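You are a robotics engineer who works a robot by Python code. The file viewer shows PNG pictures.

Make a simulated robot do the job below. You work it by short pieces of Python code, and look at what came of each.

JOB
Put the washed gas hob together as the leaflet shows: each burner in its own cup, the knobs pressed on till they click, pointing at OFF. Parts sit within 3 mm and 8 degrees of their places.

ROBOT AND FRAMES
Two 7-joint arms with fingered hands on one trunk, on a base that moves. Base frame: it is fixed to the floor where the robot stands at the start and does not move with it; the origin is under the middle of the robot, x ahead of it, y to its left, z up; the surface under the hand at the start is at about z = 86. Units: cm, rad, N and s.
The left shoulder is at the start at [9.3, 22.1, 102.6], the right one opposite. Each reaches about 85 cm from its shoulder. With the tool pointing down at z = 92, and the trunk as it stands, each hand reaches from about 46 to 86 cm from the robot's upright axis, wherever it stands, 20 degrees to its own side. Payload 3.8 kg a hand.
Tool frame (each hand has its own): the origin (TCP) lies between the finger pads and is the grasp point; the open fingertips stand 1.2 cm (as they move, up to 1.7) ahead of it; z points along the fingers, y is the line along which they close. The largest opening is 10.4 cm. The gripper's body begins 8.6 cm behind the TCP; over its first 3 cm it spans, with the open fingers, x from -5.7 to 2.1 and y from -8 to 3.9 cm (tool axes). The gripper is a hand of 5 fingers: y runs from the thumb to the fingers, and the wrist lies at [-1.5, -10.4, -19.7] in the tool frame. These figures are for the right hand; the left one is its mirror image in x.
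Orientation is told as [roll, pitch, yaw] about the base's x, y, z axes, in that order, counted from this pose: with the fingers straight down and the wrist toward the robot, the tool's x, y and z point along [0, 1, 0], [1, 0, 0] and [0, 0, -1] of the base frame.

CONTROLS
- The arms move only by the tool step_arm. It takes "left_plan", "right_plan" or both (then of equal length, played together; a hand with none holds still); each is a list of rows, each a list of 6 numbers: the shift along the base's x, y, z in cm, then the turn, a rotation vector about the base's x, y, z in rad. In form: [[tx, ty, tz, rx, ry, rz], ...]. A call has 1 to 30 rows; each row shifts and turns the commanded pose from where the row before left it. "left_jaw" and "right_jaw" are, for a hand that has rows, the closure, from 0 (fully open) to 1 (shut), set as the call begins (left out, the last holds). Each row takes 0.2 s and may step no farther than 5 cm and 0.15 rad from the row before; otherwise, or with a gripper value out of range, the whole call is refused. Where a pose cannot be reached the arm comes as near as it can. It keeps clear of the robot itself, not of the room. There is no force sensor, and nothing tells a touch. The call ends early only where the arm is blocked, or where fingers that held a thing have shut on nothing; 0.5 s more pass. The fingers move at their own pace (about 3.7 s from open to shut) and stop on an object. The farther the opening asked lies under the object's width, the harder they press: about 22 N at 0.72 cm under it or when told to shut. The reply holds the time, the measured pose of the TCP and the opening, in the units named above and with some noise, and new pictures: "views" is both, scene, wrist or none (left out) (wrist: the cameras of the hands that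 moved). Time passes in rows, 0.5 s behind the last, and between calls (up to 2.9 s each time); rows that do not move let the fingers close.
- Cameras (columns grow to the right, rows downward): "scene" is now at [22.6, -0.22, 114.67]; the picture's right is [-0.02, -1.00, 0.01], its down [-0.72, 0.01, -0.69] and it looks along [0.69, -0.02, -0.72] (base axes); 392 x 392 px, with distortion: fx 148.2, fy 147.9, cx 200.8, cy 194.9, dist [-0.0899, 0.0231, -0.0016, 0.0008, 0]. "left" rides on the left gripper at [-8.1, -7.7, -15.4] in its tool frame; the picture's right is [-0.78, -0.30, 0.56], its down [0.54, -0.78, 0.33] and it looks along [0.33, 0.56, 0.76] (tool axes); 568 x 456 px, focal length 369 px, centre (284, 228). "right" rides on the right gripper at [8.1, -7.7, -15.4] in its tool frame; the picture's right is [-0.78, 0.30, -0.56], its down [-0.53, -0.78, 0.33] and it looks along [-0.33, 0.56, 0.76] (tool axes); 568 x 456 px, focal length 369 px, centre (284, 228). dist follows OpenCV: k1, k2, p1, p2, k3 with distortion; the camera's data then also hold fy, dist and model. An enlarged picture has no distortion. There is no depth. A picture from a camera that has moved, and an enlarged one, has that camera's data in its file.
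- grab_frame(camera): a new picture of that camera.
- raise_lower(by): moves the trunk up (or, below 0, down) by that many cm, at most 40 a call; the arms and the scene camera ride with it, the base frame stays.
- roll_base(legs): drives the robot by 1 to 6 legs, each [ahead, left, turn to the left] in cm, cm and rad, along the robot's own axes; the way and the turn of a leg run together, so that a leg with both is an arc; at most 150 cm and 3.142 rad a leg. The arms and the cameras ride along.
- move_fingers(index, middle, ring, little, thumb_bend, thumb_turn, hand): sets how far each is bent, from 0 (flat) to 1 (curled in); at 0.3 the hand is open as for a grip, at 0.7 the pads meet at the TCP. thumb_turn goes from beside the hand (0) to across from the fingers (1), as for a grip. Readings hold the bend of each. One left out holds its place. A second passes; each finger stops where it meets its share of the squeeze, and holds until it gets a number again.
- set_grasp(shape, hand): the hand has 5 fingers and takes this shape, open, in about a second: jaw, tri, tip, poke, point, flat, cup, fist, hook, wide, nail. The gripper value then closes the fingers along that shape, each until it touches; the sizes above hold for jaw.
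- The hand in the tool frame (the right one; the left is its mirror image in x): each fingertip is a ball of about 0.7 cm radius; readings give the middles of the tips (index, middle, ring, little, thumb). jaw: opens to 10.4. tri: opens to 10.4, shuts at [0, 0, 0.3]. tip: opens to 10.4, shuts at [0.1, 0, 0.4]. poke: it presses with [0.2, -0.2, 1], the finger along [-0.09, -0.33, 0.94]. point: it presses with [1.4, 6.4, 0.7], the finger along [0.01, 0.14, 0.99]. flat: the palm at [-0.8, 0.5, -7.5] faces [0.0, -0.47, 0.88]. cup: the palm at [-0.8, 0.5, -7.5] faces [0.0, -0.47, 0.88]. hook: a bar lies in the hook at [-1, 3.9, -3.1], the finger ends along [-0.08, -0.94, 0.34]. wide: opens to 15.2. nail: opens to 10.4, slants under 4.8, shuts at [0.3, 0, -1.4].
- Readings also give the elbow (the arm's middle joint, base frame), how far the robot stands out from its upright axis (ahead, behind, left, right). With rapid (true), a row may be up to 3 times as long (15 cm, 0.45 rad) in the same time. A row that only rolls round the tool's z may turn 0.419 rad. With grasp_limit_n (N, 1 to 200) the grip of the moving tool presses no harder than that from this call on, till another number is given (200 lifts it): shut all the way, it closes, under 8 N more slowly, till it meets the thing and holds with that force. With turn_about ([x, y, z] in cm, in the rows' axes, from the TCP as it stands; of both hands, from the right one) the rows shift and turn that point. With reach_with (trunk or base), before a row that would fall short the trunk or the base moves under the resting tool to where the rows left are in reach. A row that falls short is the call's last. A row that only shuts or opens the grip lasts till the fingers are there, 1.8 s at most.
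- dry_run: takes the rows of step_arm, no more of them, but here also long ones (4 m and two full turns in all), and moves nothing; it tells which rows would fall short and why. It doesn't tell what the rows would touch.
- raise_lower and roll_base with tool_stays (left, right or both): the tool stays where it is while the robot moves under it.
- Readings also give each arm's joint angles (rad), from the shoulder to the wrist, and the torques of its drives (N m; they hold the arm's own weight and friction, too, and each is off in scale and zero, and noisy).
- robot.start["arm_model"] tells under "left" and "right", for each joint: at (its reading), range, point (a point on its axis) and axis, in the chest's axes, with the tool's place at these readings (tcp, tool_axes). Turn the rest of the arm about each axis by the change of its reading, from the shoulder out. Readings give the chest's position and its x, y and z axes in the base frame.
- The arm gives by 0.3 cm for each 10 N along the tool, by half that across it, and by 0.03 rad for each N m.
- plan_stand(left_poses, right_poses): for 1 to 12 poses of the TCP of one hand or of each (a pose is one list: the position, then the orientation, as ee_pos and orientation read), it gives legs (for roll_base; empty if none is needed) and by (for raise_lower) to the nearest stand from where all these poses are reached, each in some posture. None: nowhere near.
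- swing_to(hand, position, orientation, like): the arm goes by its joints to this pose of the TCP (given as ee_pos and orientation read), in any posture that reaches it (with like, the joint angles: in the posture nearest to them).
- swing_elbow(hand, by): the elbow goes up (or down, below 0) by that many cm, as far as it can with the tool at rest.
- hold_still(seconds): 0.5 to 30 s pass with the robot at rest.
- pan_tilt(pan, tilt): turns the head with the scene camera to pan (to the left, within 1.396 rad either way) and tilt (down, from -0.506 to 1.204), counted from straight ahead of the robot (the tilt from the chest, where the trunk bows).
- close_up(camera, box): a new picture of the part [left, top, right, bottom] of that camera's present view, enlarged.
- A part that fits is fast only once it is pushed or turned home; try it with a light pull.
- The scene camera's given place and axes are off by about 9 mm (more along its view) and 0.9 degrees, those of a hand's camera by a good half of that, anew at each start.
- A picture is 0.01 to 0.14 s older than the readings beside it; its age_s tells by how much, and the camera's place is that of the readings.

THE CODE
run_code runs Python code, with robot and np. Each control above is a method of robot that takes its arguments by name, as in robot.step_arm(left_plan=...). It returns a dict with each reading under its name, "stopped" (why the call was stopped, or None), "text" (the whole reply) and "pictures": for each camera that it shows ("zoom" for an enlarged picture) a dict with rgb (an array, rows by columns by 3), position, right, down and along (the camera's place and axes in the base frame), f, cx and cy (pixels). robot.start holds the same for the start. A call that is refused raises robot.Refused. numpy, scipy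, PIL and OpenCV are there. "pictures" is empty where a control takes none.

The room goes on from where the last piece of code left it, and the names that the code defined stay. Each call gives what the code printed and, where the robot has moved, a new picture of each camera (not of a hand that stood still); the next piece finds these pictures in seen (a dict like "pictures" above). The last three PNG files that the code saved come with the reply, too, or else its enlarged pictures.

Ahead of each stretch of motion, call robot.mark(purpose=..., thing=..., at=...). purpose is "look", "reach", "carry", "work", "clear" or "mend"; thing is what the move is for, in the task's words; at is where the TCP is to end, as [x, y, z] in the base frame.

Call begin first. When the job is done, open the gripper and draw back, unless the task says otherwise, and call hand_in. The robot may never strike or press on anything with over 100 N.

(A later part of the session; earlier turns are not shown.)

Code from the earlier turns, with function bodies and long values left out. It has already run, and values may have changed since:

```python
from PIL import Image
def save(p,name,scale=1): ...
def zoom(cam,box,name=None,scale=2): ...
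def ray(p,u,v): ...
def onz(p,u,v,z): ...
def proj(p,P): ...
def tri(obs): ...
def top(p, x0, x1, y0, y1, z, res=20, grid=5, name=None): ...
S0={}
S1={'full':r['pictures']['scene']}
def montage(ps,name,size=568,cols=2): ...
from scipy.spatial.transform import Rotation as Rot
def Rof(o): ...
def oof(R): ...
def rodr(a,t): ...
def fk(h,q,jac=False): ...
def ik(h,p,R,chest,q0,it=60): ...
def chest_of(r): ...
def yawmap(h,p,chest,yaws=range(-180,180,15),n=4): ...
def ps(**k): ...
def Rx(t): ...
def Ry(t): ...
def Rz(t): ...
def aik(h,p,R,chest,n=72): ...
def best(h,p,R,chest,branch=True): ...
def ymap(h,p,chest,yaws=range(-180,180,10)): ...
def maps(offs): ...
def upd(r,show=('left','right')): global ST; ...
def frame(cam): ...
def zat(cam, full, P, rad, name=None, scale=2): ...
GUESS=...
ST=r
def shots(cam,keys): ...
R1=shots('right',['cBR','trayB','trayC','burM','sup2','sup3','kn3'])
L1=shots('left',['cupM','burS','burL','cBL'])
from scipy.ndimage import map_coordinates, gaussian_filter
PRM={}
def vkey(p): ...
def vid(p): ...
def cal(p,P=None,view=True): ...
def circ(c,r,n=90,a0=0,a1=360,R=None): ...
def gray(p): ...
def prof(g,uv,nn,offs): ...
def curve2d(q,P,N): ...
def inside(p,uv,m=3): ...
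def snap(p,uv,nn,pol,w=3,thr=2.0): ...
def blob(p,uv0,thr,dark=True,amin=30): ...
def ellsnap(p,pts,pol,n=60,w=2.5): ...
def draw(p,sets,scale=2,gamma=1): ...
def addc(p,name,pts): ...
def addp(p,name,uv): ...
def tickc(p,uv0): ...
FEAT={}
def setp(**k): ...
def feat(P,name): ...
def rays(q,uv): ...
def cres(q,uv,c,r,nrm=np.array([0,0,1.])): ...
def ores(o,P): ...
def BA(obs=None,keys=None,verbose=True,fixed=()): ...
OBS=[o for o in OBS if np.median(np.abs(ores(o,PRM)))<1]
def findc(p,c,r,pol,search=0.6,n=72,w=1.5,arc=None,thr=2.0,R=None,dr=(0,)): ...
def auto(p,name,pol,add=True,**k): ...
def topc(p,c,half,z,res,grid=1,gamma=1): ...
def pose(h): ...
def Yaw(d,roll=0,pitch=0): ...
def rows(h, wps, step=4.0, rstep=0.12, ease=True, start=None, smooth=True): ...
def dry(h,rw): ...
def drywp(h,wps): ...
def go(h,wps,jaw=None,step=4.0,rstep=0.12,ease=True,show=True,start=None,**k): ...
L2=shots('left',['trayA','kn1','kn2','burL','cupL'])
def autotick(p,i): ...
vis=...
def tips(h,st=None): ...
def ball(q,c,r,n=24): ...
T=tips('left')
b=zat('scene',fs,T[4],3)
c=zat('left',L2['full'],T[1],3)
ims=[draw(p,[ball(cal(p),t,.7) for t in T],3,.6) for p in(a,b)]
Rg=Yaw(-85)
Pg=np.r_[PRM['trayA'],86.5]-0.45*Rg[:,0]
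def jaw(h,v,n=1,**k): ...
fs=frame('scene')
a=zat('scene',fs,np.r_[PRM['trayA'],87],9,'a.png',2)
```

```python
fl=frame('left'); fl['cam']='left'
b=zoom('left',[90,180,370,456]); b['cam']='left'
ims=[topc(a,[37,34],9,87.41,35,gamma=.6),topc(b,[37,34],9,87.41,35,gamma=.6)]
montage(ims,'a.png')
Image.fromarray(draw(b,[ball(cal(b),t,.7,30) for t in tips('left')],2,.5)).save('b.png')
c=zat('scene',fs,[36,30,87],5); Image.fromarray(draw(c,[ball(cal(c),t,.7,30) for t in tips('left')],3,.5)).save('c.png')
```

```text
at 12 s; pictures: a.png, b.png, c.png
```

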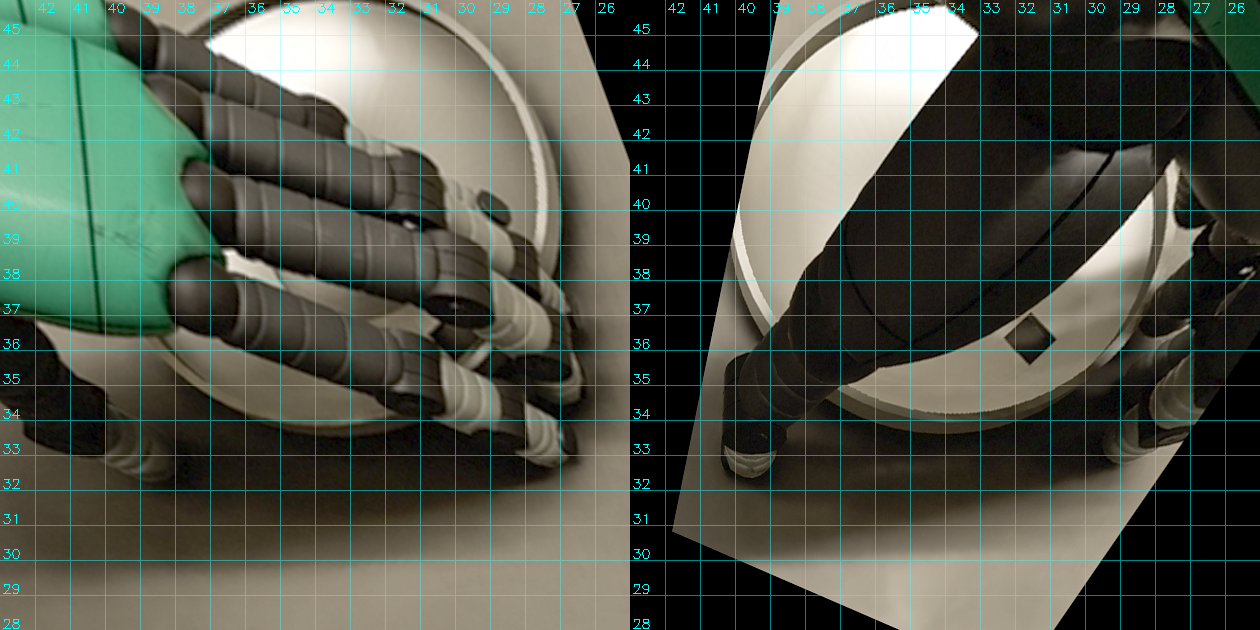

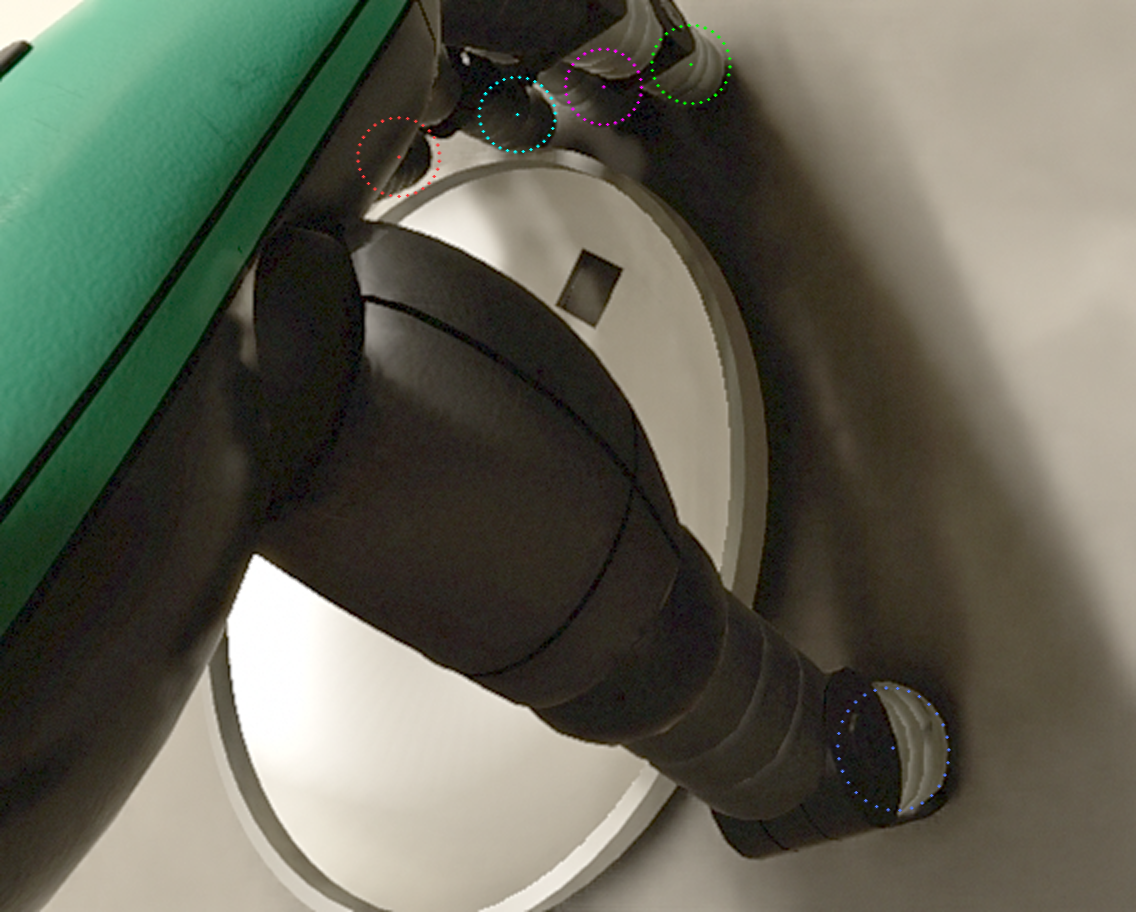

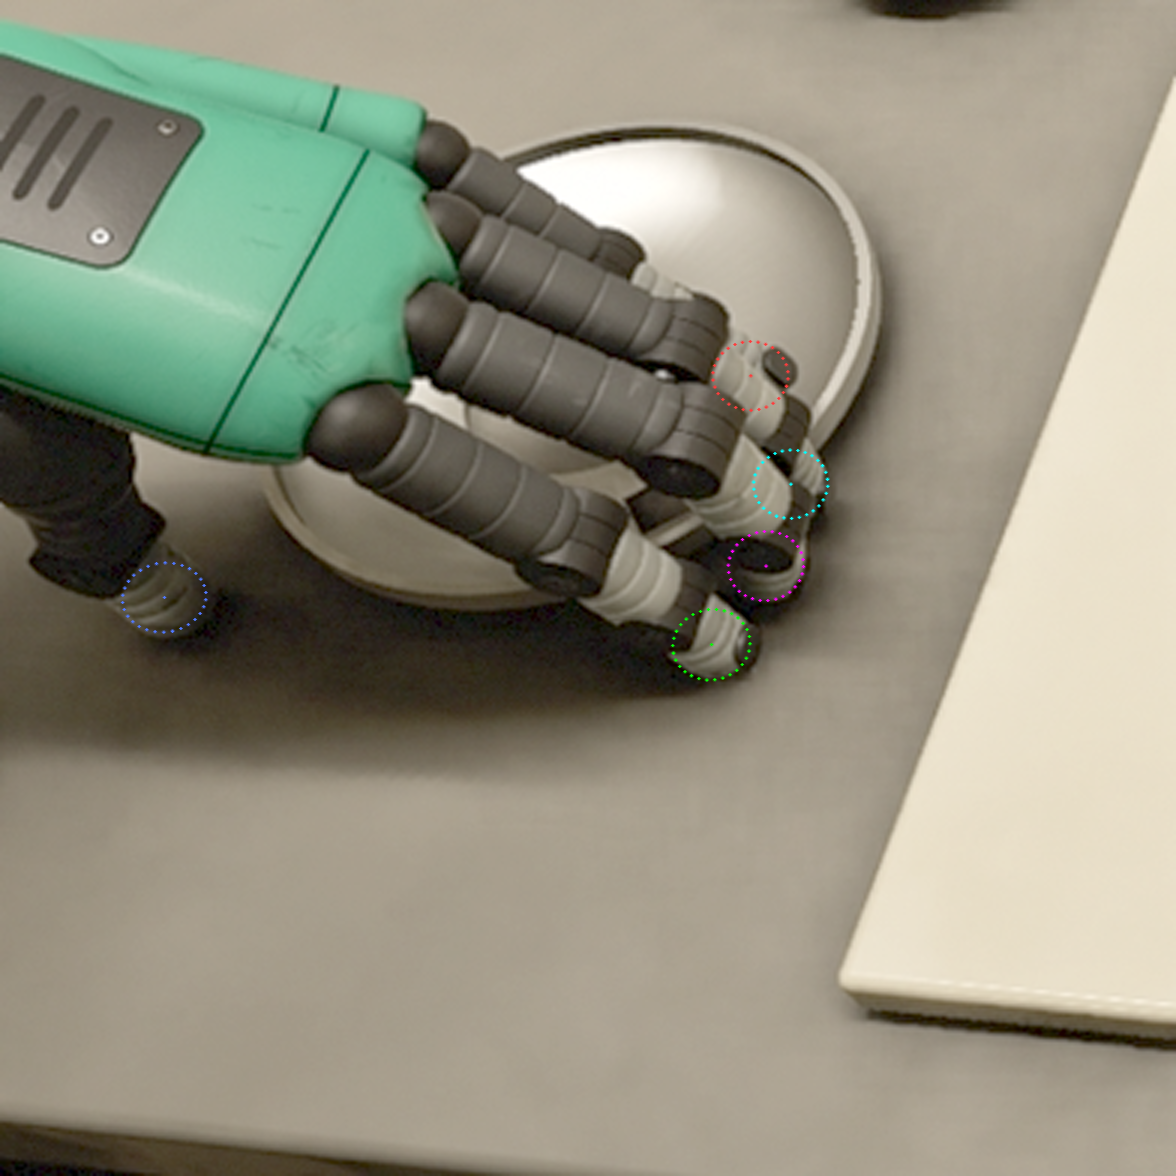

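```python
setp(trayA2=[40.2,33.9]); FEAT['trayA2_rim']=('trayA2','zrim','rrim'); FEAT['trayA2_hole']=('trayA2','zhole','rhole')
def fitobj(items,keys,searches=(0.6,0.12),name='a.png',gamma=.7,**kw):
    for s in searches:
        ob=[dict(p=p,kind='c',name=n,uv=auto(p,n,pol,add=False,search=s,**kw)) for p,n,pol in items]; ob=[o for o in ob if len(o['uv'])>5]
        BA(ob,keys,verbose=(s==searches[-1]))
    ps=[]
    for o in ob:
        if not any(o['p'] is p for p in ps): ps.append(o['p'])
    if name: montage([draw(p,[o['uv'] for o in ob if o['p'] is p],1,gamma) for p in ps],name,cols=3)
    return ob
ob=fitobj([(a,'trayA2_rim',1),(b,'trayA2_rim',1)],['trayA2'])
Xn=onz(cal(b),590/2,288/2,86.4); print(Xn,np.degrees(np.arctan2(*(Xn[:2]-PRM['trayA2'])[::-1])),np.linalg.norm(Xn[:2]-PRM['trayA2']))
# band bottom and outer radius
setp(rout=6.4,zband=86.95); FEAT['trayA_out']=('trayA','zrim','rout');FEAT['trayA_band']=('trayA','zband','rout')
ob=[dict(p=L2['trayA'],kind='c',name='trayA_out',uv=auto(L2['trayA'],'trayA_out',-1,add=False,search=0.02,w=3))]+[dict(p=p,kind='c',name='trayA_band',uv=auto(p,'trayA_band',-1,add=False,search=0.02,w=3,arc=(-60,60))) for p in(S0['trayL'],S1['knobs'])]
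BA(ob,['rout','zband'])
```

```text
trayA2 [40.29, 33.77] +- [0.01, 0.009]
median res 0.51 worst [('trayA2_rim', 9, 0.62), ('trayA2_rim', 10, 0.4)]
[37.0421982  30.93454867 86.4       ] -138.81820867444725 4.3128852339709045
rout [6.41] +- [0.005]
zband [86.82] +- [0.01]
median res 0.07 worst [('trayA_out', 7, 0.23), ('trayA_band', 0, 0.07), ('trayA_band', 1, 0.07)]
at 12 s; pictures: a.png
```

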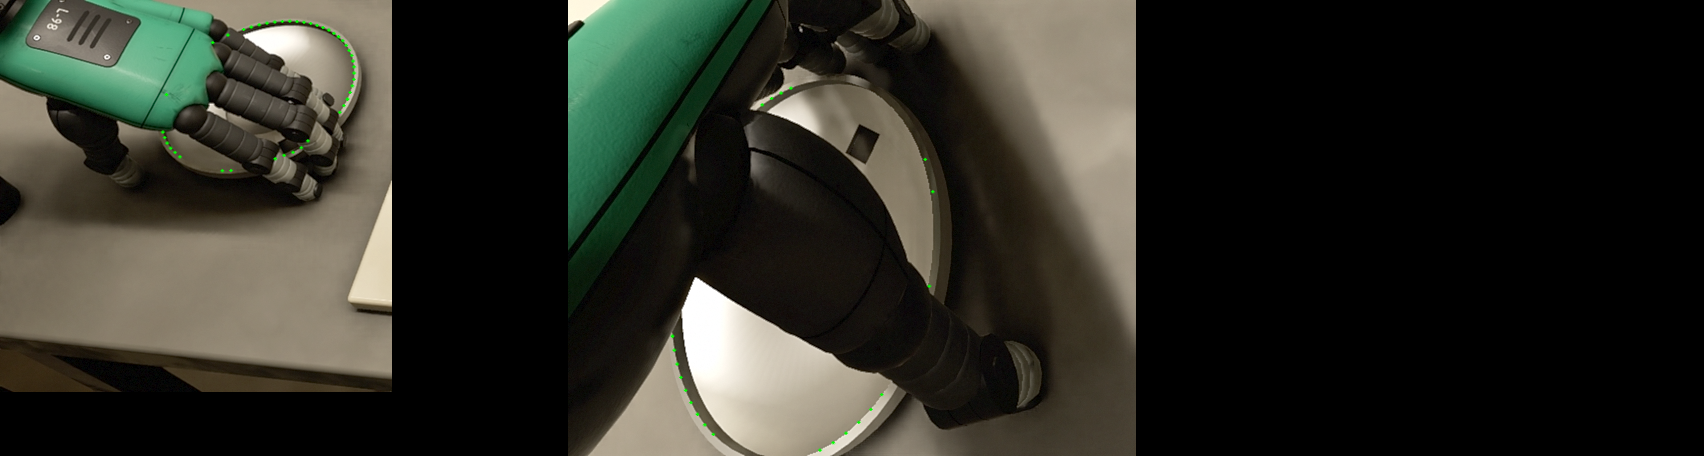

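```python
MNT={}
for h in('left','right'):
    p=robot.start['pictures'][h]; Rt=Rof(robot.start[h+'_orientation']); Rc=np.array([p['right'],p['down'],p['along']]).T
    MNT[h]=(Rt.T@(np.array(p['position'])-robot.start[h+'_ee_pos']),Rt.T@Rc); print(np.round(MNT[h][0],2),np.round(MNT[h][1].T,4).tolist())
def toolof(p,h=None):
    h=h or p['cam']; Rc=np.array([p['right'],p['down'],p['along']]).T; Rt=Rot.from_matrix(Rc@MNT[h][1].T).as_matrix(); return np.array(p['position'])-Rt@MNT[h][0],Rt
for p in(L1['full'],L2['trayA'],L2['burL'],L2['cupM'],b):
    t,R=toolof(p); print(np.round(t,2),np.round(oof(R),4),vid(p))
r=robot.grab_frame(camera='left'); print(r.keys(),r['text'])
```

```text
[ -8.09  -7.8  -15.42] [[-0.7754, -0.2997, 0.5559], [0.5372, -0.7757, 0.3312], [0.3318, 0.5554, 0.7625]]
[  8.27  -7.63 -15.58] [[-0.7763, 0.2962, -0.5565], [-0.5341, -0.7779, 0.331], [-0.3349, 0.5542, 0.7621]]
[ 59.88   4.15 128.04] [ 0.0052 -0.0037  0.0043] 6
[34.58 33.39 95.85] [-6.0000e-04 -7.0000e-04 -1.4785e+00] 7
[34.58 33.39 95.85] [-6.0000e-04 -7.0000e-04 -1.4785e+00] 7
[34.58 33.39 95.85] [-6.0000e-04 -7.0000e-04 -1.4785e+00] 7
[33.85 33.67 86.69] [ 0.0023 -0.0055 -1.4791] 10
dict_keys(['stopped', 'text', 'taken', 'pictures']) taken
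at 12 s; pictures: none, as the robot has not moved
```

```python
MS={'left':[], 'right':[]}
def addm(h,p,st):
    Rt=Rof(st[h+'_orientation']); Rc=np.array([p['right'],p['down'],p['along']]).T
    MS[h].append((Rt.T@(np.array(p['position'])-st[h+'_ee_pos']),Rt.T@Rc))
for h in MS: addm(h,robot.start['pictures'][h],robot.start)
addm('left',L1['full'],L1['full']['st']);addm('right',R1['full'],R1['full']['st']);addm('left',L2['full'],L2['full']['st']);addm('left',b,ST)
Mx=np.diag([-1,1,1.])
Rm=Rot.from_matrix([m[1] for m in MS['left']]+[Mx@m[1]@Mx for m in MS['right']]).mean().as_matrix()
print(np.round([m[0] for m in MS['left']]+[Mx@m[0] for m in MS['right']],2),np.round(Rm.T,4))
MNT={'left':(np.array([-8.1,-7.7,-15.4]),Rm),'right':(np.array([8.1,-7.7,-15.4]),Mx@Rm@Mx)}
def pose(h): return toolof(frame(h),h)
def pp(h):
    p=frame(h); addm(h,p,ST); t,R=toolof(p,h); print(' cam-pose',np.round(t,2),np.round(np.degrees(oof(R)),2)); return t,R
def tips(h):
    t,R=pose(h); return t+np.array(ST[h+'_fingertips'])@R.T
robot.mark(purpose='mend',thing='drip tray',at=[40.1,33.75,86.65])
t,R=pp('left')
r=go('left',[(t+[0,0,2.4],Rg),([39.5,33.7,89.2],Rg)],jaw=0.05,step=1.2)
pp('left'); print(r['left_fingertips'])
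Pg=np.r_[PRM['trayA2'],86.65]-0.15*Rg[:,0]
r=go('left',[(Pg+[0,0,1.2],Rg),(Pg,Rg)],step=1.2); pp('left'); print(Pg, np.round(tips('left'),2))
```

```text
[[ -8.09  -7.8  -15.42]
 [ -8.33  -7.73 -15.39]
 [ -8.18  -7.78 -15.37]
 [ -8.19  -7.63 -15.18]
 [ -8.27  -7.63 -15.58]
 [ -8.13  -7.66 -15.42]] [[-0.7763 -0.2964  0.5564]
 [ 0.5347 -0.777   0.3321]
 [ 0.3339  0.5554  0.7617]]
 cam-pose [33.83 33.76 86.7 ] [  0.12  -0.24 -84.93]
t=14.4 stopped=None
 left pos [39.63, 33.67, 89.28] ori [-0.009, 0.003, -1.482] gap 14.53 q [0.182, 1.016, 0.108, 1.829, 1.681, -1.653, -1.192] elbow [8.12, 47.26, 101.14]
 left joints allow a turn about the tool's z of: [2.269, -2.443]
 cam-pose [39.54 33.7  89.21] [ -0.5    0.13 -84.93]
[[-0.58, 7.92, -1.13], [1.14, 7.93, -0.98], [2.82, 7.93, -1.32], [4.45, 7.54, -3.44], [-0.01, -7.97, -1.15]]
t=15.6 stopped=None
 left pos [40.16, 34.0, 86.54] ori [0.002, 0.006, -1.481] gap 14.53 q [0.175, 0.988, 0.07, 1.789, 1.635, -1.613, -1.25] elbow [8.42, 46.44, 100.86]
 left joints allow a turn about the tool's z of: [2.094, -2.618]
 cam-pose [39.99 33.92 86.5 ] [  0.15   0.18 -85.01]
[40.13875081 33.76129592 86.65      ] [[40.1  25.97 87.6 ]
 [41.82 26.11 87.45]
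 [43.49 26.26 87.8 ]
 [45.11 26.78 90.04]
 [39.29 41.85 87.67]]
at 16 s; pictures: scene, left
```

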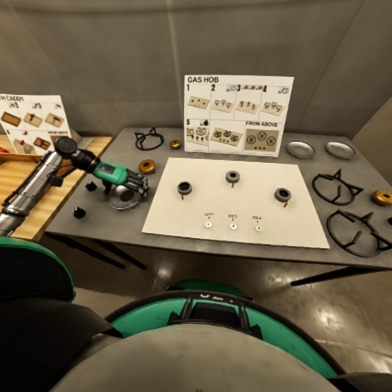

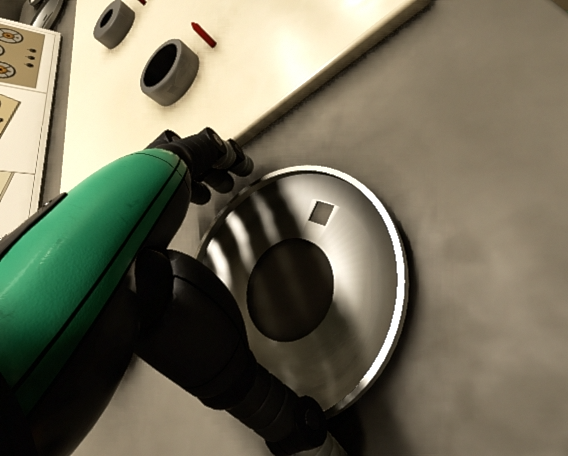

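```python
def nudge(h,d,rv=(0,0,0),n=1,jawv=None,**k):
    if jawv is not None: k[h+'_jaw']=float(jawv)
    r=robot.step_arm(**{h+'_plan':[[float(x)/n for x in list(d)+list(rv)]]*n},**k); upd(r,(h,)); return pp(h)
nudge('left',[0.15,-0.15,0.2],n=2,jawv=0.135)
print(ST['left_fingertips']); T=tips('left'); print(np.round(T,2),np.round(np.linalg.norm(T[:,:2]-PRM['trayA2'],axis=1),2))
GUESS['trayA']=([40.3,33.8,87],7.5)
L3=shots('left',['trayA','cupL','cupM']); S4=shots('scene',['trayA'])
for p in (L3['trayA'],S4['trayA']): auto(p,'trayA2_rim',1,search=.15,thr=4);auto(p,'trayA2_hole',1,search=.15,thr=4)
for k in('cupL','cupM'): auto(L3[k],k+'_in',1,search=.2)
BA(verbose=['trayA2','zhob','left_t','left_r','cupL'])
p=L3['trayA']; Image.fromarray(draw(p,[ball(cal(p),t,.7,30) for t in T],2,.6)).save('b.png')
```

```text
t=16.5 stopped=None
 left pos [40.27, 33.68, 86.84] ori [0.004, 0.006, -1.481] gap 13.38 q [0.187, 0.986, 0.063, 1.789, 1.635, -1.614, -1.243] elbow [8.34, 46.75, 100.36]
 left joints allow a turn about the tool's z of: [2.094, -3.142]
 cam-pose [40.12 33.81 86.86] [  0.17   0.24 -84.94]
[[-0.58, 7.25, -0.65], [1.11, 7.29, -0.54], [2.75, 7.29, -0.93], [4.49, 6.9, -2.97], [0.0, -7.42, -0.7]]
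[[40.18 26.54 87.48]
 [41.87 26.65 87.38]
 [43.5  26.79 87.77]
 [45.19 27.32 89.82]
 [39.46 41.2  87.59]] [7.24 7.3  7.69 8.1  7.47]
left_t [-0.33, 0.4, -0.04] +- [0.107, 0.079, 0.107]
left_r [-0.0019, 0.0041, 0.0035] +- [0.001, 0.001, 0.001]
zhob [87.3] +- [0.158]
cupL [44.78, 12.58] +- [0.049, 0.044]
trayA2 [40.21, 33.8] +- [0.05, 0.049]
median res 0.09 worst [('trayA_rim', 7, 0.27), ('trayA2_rim', 3, 0.21), ('trayA2_hole', 11, 0.2), ('trayA_hole', 7, 0.18), ('cupM_in', 11, 0.16), ('cupL_in', 2, 0.15), ('trayB_hole', 3, 0.15), ('cupR_in', 7, 0.15)]
at 16 s; pictures: scene, left, b.png
```

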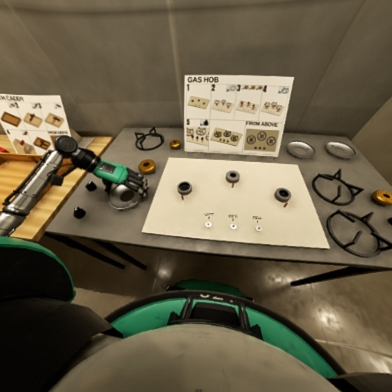

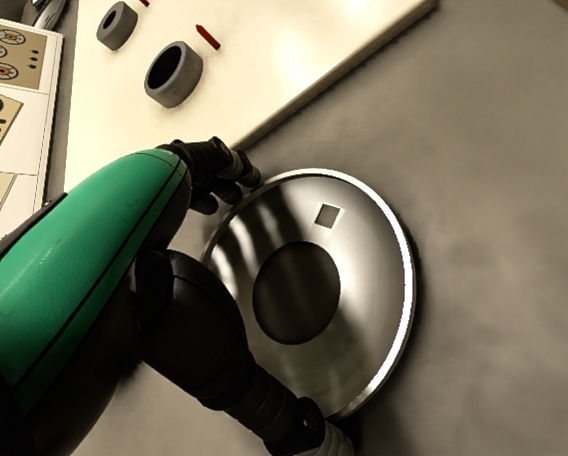

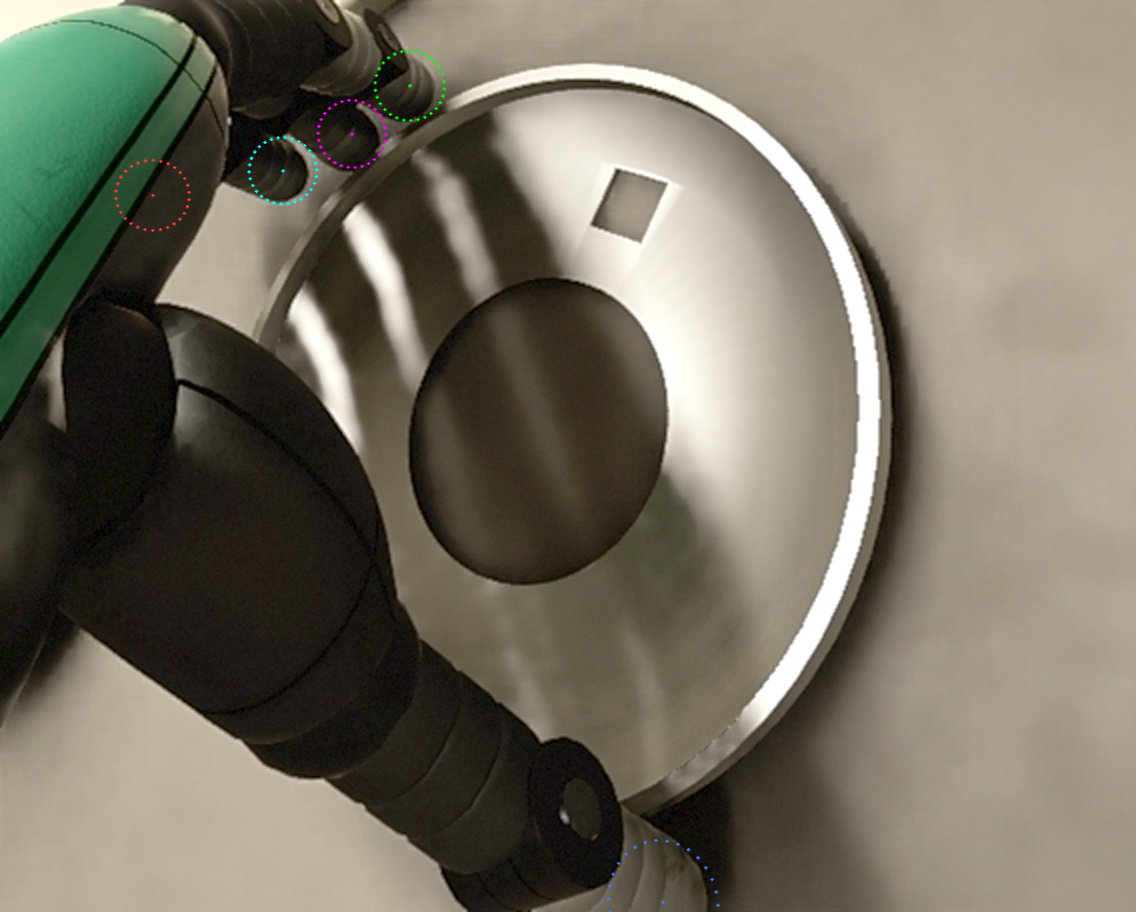

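```python
nudge('left',[0,0,-0.1],n=3,jawv=0.195,grasp_limit_n=6)
print(ST['left_fingertips']); T=tips('left'); print(np.round(T,2),np.round(np.linalg.norm(T[:,:2]-PRM['trayA2'],axis=1),2))
L4=shots('left',['trayA']); p=L4['trayA']; Image.fromarray(draw(p,[ball(cal(p),t,.7,30) for t in T]+[proj(cal(p),circ(*feat(PRM,'trayA2_rim'))[0])],2,.6)).save('b.png')
```

```text
t=17.6 stopped=None
 left pos [40.23, 33.58, 86.85] ori [0.004, 0.004, -1.481] gap 12.48 q [0.188, 0.984, 0.059, 1.789, 1.635, -1.614, -1.243] elbow [8.63, 46.48, 100.71]
 left joints allow a turn about the tool's z of: [2.269, -3.142]
 cam-pose [40.12 33.64 86.71] [  0.15   0.24 -85.01]
[[-0.55, 7.01, -0.42], [1.12, 6.85, -0.3], [2.62, 6.52, -0.31], [4.41, 6.16, -2.29], [0.03, -6.89, -0.5]]
[[40.18 26.61 87.1 ]
 [41.83 26.91 86.98]
 [43.29 27.37 87.  ]
 [45.04 27.88 88.99]
 [39.54 40.51 87.24]] [7.19 7.07 7.13 7.64 6.74]
at 18 s; pictures: scene, left, b.png
```

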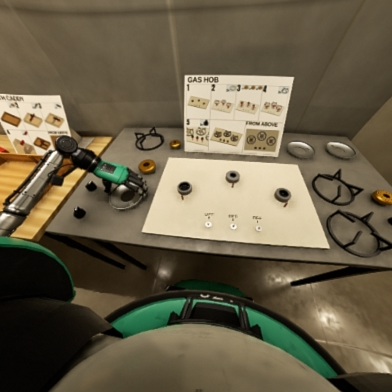

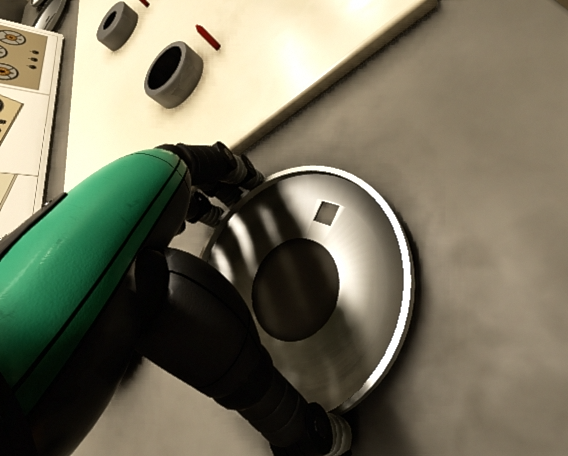

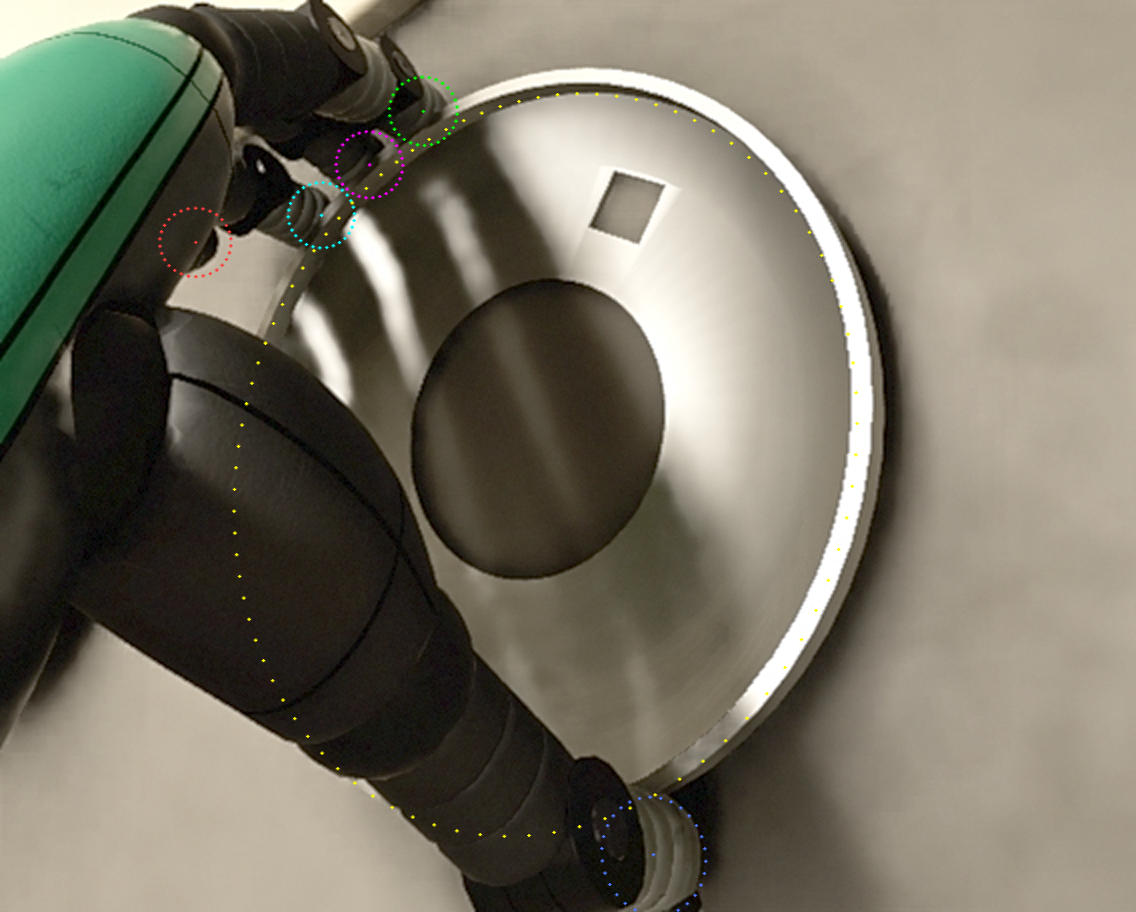

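```python
robot.mark(purpose='carry',thing='drip tray',at=[44.8,12.6,88.0])
t0,R0_=pose('left')
r=go('left',[(t0+[0,0,1],None),(t0+[0.3,-1.5,5.5],None)],step=1.2); pp('left'); print(r['left_fingertips'])
# rigid body fit: circles = (dz, r, polarity) in the body's frame
def body(P,key): 
    v=P[key]; return v[:3],Rot.from_rotvec([v[3],v[4],0]).as_matrix()
def fitbody(pics,circles,c0,R0=np.eye(3),searches=(0.5,0.12,0.03),name='a.png',thr=4,tiltsig=None,gamma=.7,extra=None):
    n=R0[:,2]; PRM['_b']=np.r_[c0,-n[1],n[0]]
    for s in searches:
        ob=[]
        for p in pics:
            for cc in circles:
                dz,rr,pol=cc[:3]; c,R=body(PRM,'_b'); e=findc(p,c+dz*R[:,2],rr,pol,search=s,R=R,thr=thr,w=3 if s>.2 else 1.5,arc=cc[3] if len(cc)>3 else None)
                if len(e)>5:
                    def fn(q,P,e=e,dz=dz,rr=rr):
                        c,R=body(P,'_b'); return cres(q,e,c+dz*R[:,2],rr,R[:,2])
                    ob.append(dict(p=p,kind='f',name='c%.2f'%rr,fn=fn,uv=e))
        BA(ob,['_b'],verbose=(s==searches[-1]))
    c,R=body(PRM,'_b'); print(' tilt deg',np.round(np.degrees(PRM['_b'][3:]),2),'n pts',[len(o['uv']) for o in ob]); del PRM['_b']
    if name: montage([draw(p,[o['uv'] for o in ob if o['p'] is p]+([proj(cal(p),extra)] if extra is not None else []),1.5,gamma) for p in pics],name,cols=2)
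    return c,R
TRAY=[(0,6.14,1),(-1.2,2.71,1)]
def notch(p,c,R,a0,span=8):
    q=cal(p); g=gray(p); bestv=[]
    for a in np.arange(a0-span,a0+span,0.1):
        M=R@Rz(np.radians(a)); s=0
        for sg in(-1,1):
            rr=np.linspace(3.9,4.7,9); f=lambda w: (lambda uv: map_coordinates(g,[uv[:,1]-.5,uv[:,0]-.5],order=1))(proj(q,c+np.c_[rr,np.full(9,sg*w),-1.13+(rr-3.7)*.2]@M.T))
            s+=np.sqrt(np.abs((f(.63)-f(.53)).mean()))
        bestv.append((s,a))
    s=gaussian_filter(np.array([b[0] for b in bestv]),4); return bestv[s.argmax()][1]
def look2(h,P,rad,others=()):
    ps=[]
    for cam in (h,'scene')+tuple(others):
        f=frame(cam); f['cam']=cam; p=zat(cam,cal(f),P,rad)
        if p: ps.append(p)
    return ps
t,Rt=pose('left'); c0=t+[0.08,0,0.75]
ps_=look2('left',c0-[0,0,.6],7.3); c,R=fitbody(ps_,TRAY,c0); an=notch(ps_[0],c,R,-138.8); print('notch',an,'in tool',np.round(Rt.T@(c-t),2))
```

```text
t=19.2 stopped=None
 left pos [40.67, 32.12, 92.12] ori [0.003, -0.004, -1.484] gap 12.39 q [0.297, 1.014, 0.054, 1.847, 1.696, -1.679, -1.117] elbow [10.02, 46.94, 101.81]
 left joints allow a turn about the tool's z of: [2.269, -2.443]
 cam-pose [40.56 32.24 92.2 ] [  0.14  -0.29 -84.97]
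[[-0.68, 6.96, -0.37], [1.11, 6.87, -0.22], [2.62, 6.52, -0.31], [4.41, 6.16, -2.29], [0.03, -6.89, -0.5]]
_b [40.63, 32.12, 92.77, 0.0, -0.03] +- [0.006, 0.006, 0.011, 0.003, 0.003]
median res 0.495 worst [('c2.71', 3, 0.7), ('c6.14', 3, 0.55), ('c6.14', 13, 0.44), ('c2.71', 13, 0.29)]
 tilt deg [ 0.13 -1.59] n pts [34, 22, 43, 27]
notch -137.90000000000052 in tool [ 0.06  0.12 -0.57]
at 19 s; pictures: scene, left, a.png
```

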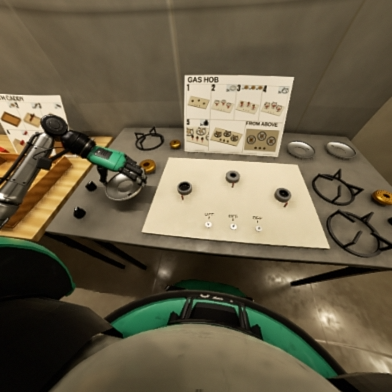

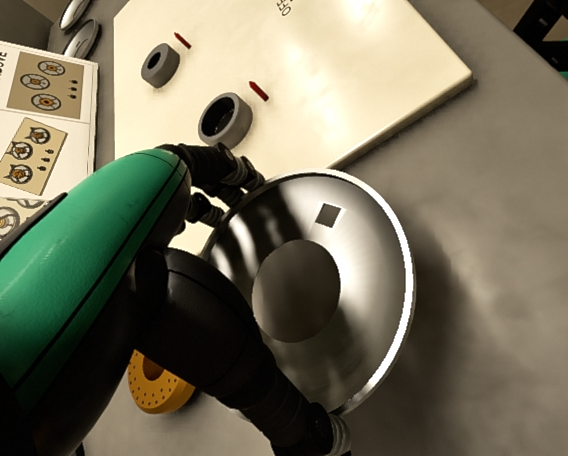

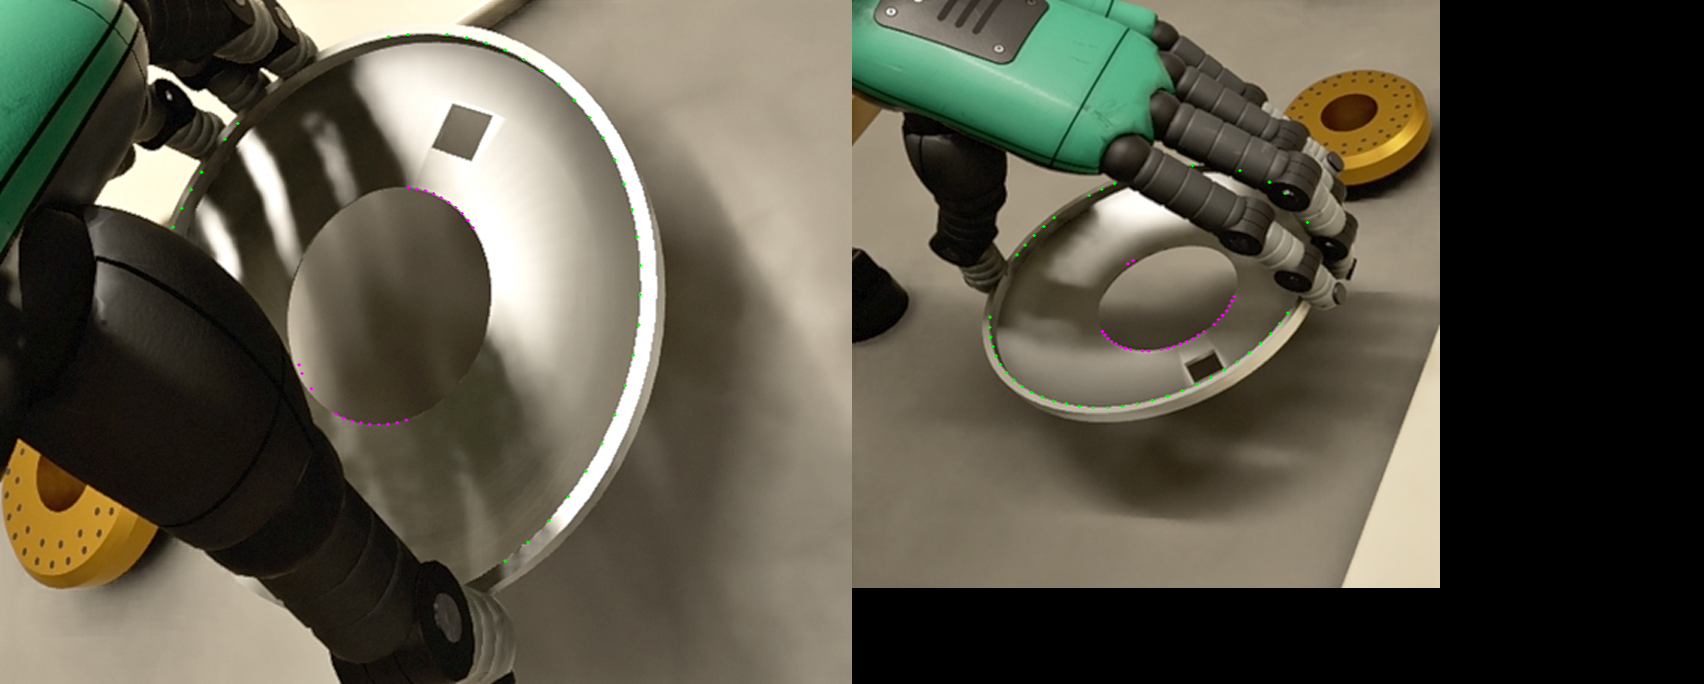

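```python
HY=1.45
def target(h,c,R,an,cT,anT,tp=None):
    t,Rt=tp or pose(h); D=Rz(np.radians(anT-an))@R.T
    return np.array(cT,float)+D@(t-c),D@Rt
tT,RT=target('left',c,R,an,np.r_[PRM['cupL'],91.5],180+HY)
print(tT,np.degrees(oof(RT)))
r=go('left',[(tT+[0,0,1.3],RT),(tT,RT)],step=3,rstep=.1); pp('left')
TRAY=[(0,6.14,1),(-1.2,2.71,0)]
c0=np.r_[PRM['cupL'],91.5]
ps_=look2('left',c0-[0,0,.6],7.3); c,R=fitbody(ps_,TRAY,c0,extra=circ(*feat(PRM,'cupL_in'))[0]); an=notch(ps_[0],c,R,181.5); print('notch',an,notch(ps_[1],c,R,181.5),c-c0)
```

```text
[44.79148642 12.72139082 90.92930413] [  -1.45381654   -0.27913512 -125.61371372]
t=21.5 stopped=None
 left pos [44.68, 12.56, 91.08] ori [-0.025, -0.003, -2.197] gap 12.42 q [1.037, 0.618, -0.803, 1.562, 1.691, -1.808, -1.353] elbow [25.76, 37.45, 102.31]
 left joints allow a turn about the tool's z of: [1.92, -2.618]
 cam-pose [44.6  12.61 91.01] [  -1.45   -0.35 -125.91]
_b [44.62, 12.49, 91.69, 0.01, 0.01] +- [0.006, 0.006, 0.011, 0.002, 0.003]
median res 0.625 worst [('c6.14', 3, 1.0), ('c2.71', 3, 0.93), ('c6.14', 14, 0.32), ('c2.71', 14, 0.31)]
 tilt deg [0.63 0.32] n pts [36, 66, 38, 58]
notch 180.4999999999996 181.69999999999953 [-0.16393431 -0.08920801  0.18864697]
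at 21 s; pictures: scene, left, a.png
```

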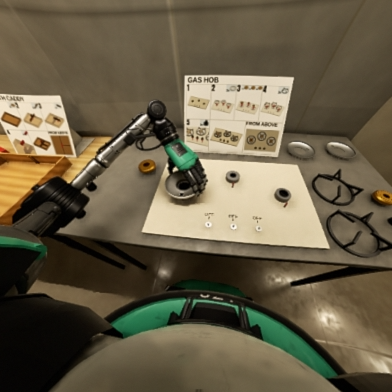

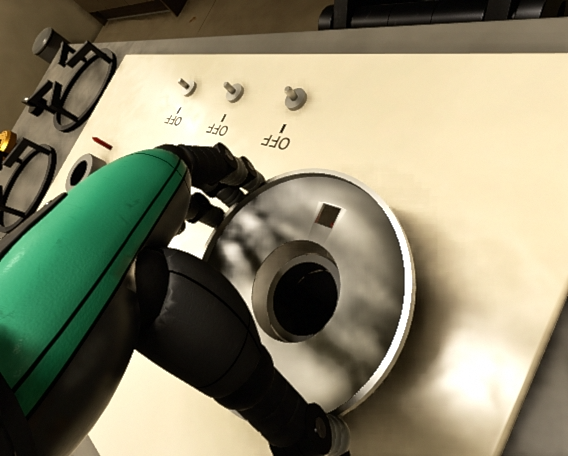

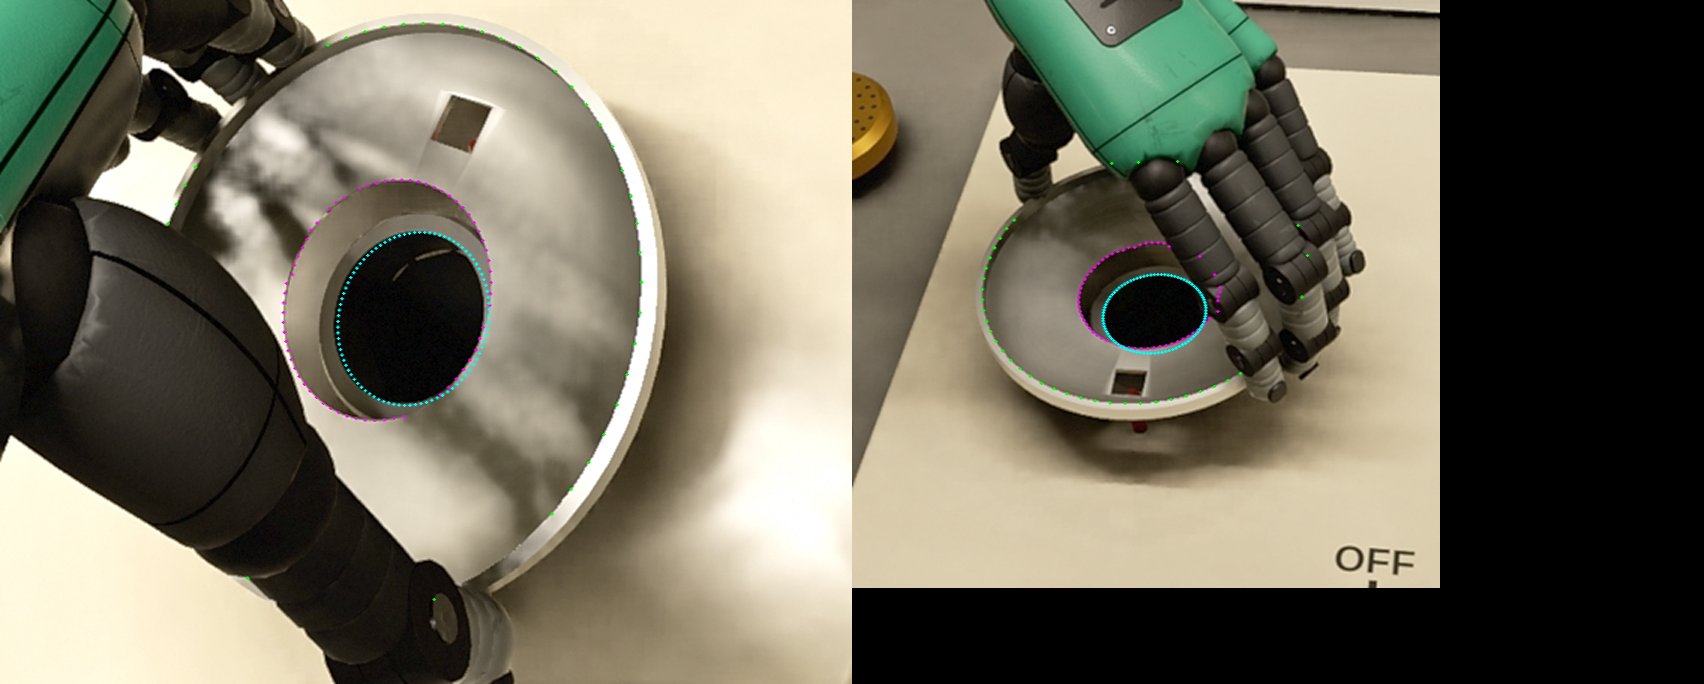

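```python
L5=shots('left',['sp1','sp2','sp3','cupR'])
for i in(1,2,3): autotick(L5['sp%d'%i],i)
auto(L5['cupR'],'cupR_in',1,search=.2,thr=6)
for p in ps_: auto(p,'cupL_in',1,search=.1,thr=6,arc=(60,300))
BA(verbose=['cupL','zhob','left_t','left_r','scene_t','scene_r','zrim','rrim','rhole','zhole'])
c,R=fitbody(ps_,TRAY,c0,name=None); an=notch(ps_[0],c,R,181.5); print('notch',an,notch(ps_[1],c,R,181.5))
d=np.r_[PRM['cupL'],PRM['zcup'][0]+1.6]-c; print(d)
nudge('left',d,rv=(0,0,np.radians(180+HY-an)),n=3)
c0=np.r_[PRM['cupL'],PRM['zcup'][0]+1.6]
ps_=look2('left',c0-[0,0,.6],7.3); c,R=fitbody(ps_,TRAY,c0,extra=circ(*feat(PRM,'cupL_in'))[0],searches=(.25,.1,.03)); an=notch(ps_[0],c,R,181.5); print('notch',an,c-c0)
```

```text
scene_t [0.06, 0.72, -1.45] +- [0.037, 0.108, 0.094]
scene_r [-0.0042, -0.004, 0.0142] +- [0.001, 0.001, 0.001]
left_t [-0.26, 0.36, -0.01] +- [0.092, 0.068, 0.105]
left_r [-0.0025, 0.0042, 0.0036] +- [0.001, 0.001, 0.001]
zhob [87.25] +- [0.147]
cupL [44.75, 12.54] +- [0.037, 0.038]
zrim [87.43] +- [0.146]
rrim [6.13] +- [0.007]
zhole [86.23] +- [0.147]
rhole [2.71] +- [0.003]
median res 0.09 worst [('trayA_rim', 7, 0.26), ('trayA2_hole', 11, 0.2), ('trayA2_rim', 3, 0.2), ('trayA_hole', 7, 0.18), ('cupL_in', 3, 0.17), ('cupL_in', 2, 0.16), ('cupR_in', 7, 0.16), ('cupM_in', 11, 0.16)]
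_b [44.56, 12.54, 91.59, 0.01, 0.01] +- [0.005, 0.005, 0.009, 0.002, 0.002]
median res 0.22 worst [('c2.71', 14, 0.23), ('c2.71', 3, 0.23), ('c6.14', 3, 0.21), ('c6.14', 14, 0.17)]
 tilt deg [0.42 0.43] n pts [36, 68, 40, 57]
notch 180.2999999999996 182.79999999999947
[ 0.18838333 -0.00261357 -0.94737515]
t=22.4 stopped=None
 left pos [45.05, 12.67, 89.91] ori [-0.026, -0.005, -2.179] gap 12.45 q [1.023, 0.616, -0.805, 1.546, 1.676, -1.789, -1.363] elbow [25.35, 37.21, 102.15]
 left joints allow a turn about the tool's z of: [1.92, -2.618]
 cam-pose [44.88 12.72 89.93] [  -1.44   -0.23 -124.66]
_b [44.8, 12.66, 90.62, -0.0, -0.01] +- [0.006, 0.006, 0.01, 0.002, 0.003]
median res 0.3 worst [('c6.14', 15, 0.34), ('c6.14', 3, 0.31), ('c2.71', 15, 0.29), ('c2.71', 3, 0.16)]
 tilt deg [-0.12 -0.49] n pts [40, 70, 39, 56]
notch 181.69999999999953 [ 0.05671176  0.1196205  -0.02127778]
at 22 s; pictures: scene, left, a.png
```

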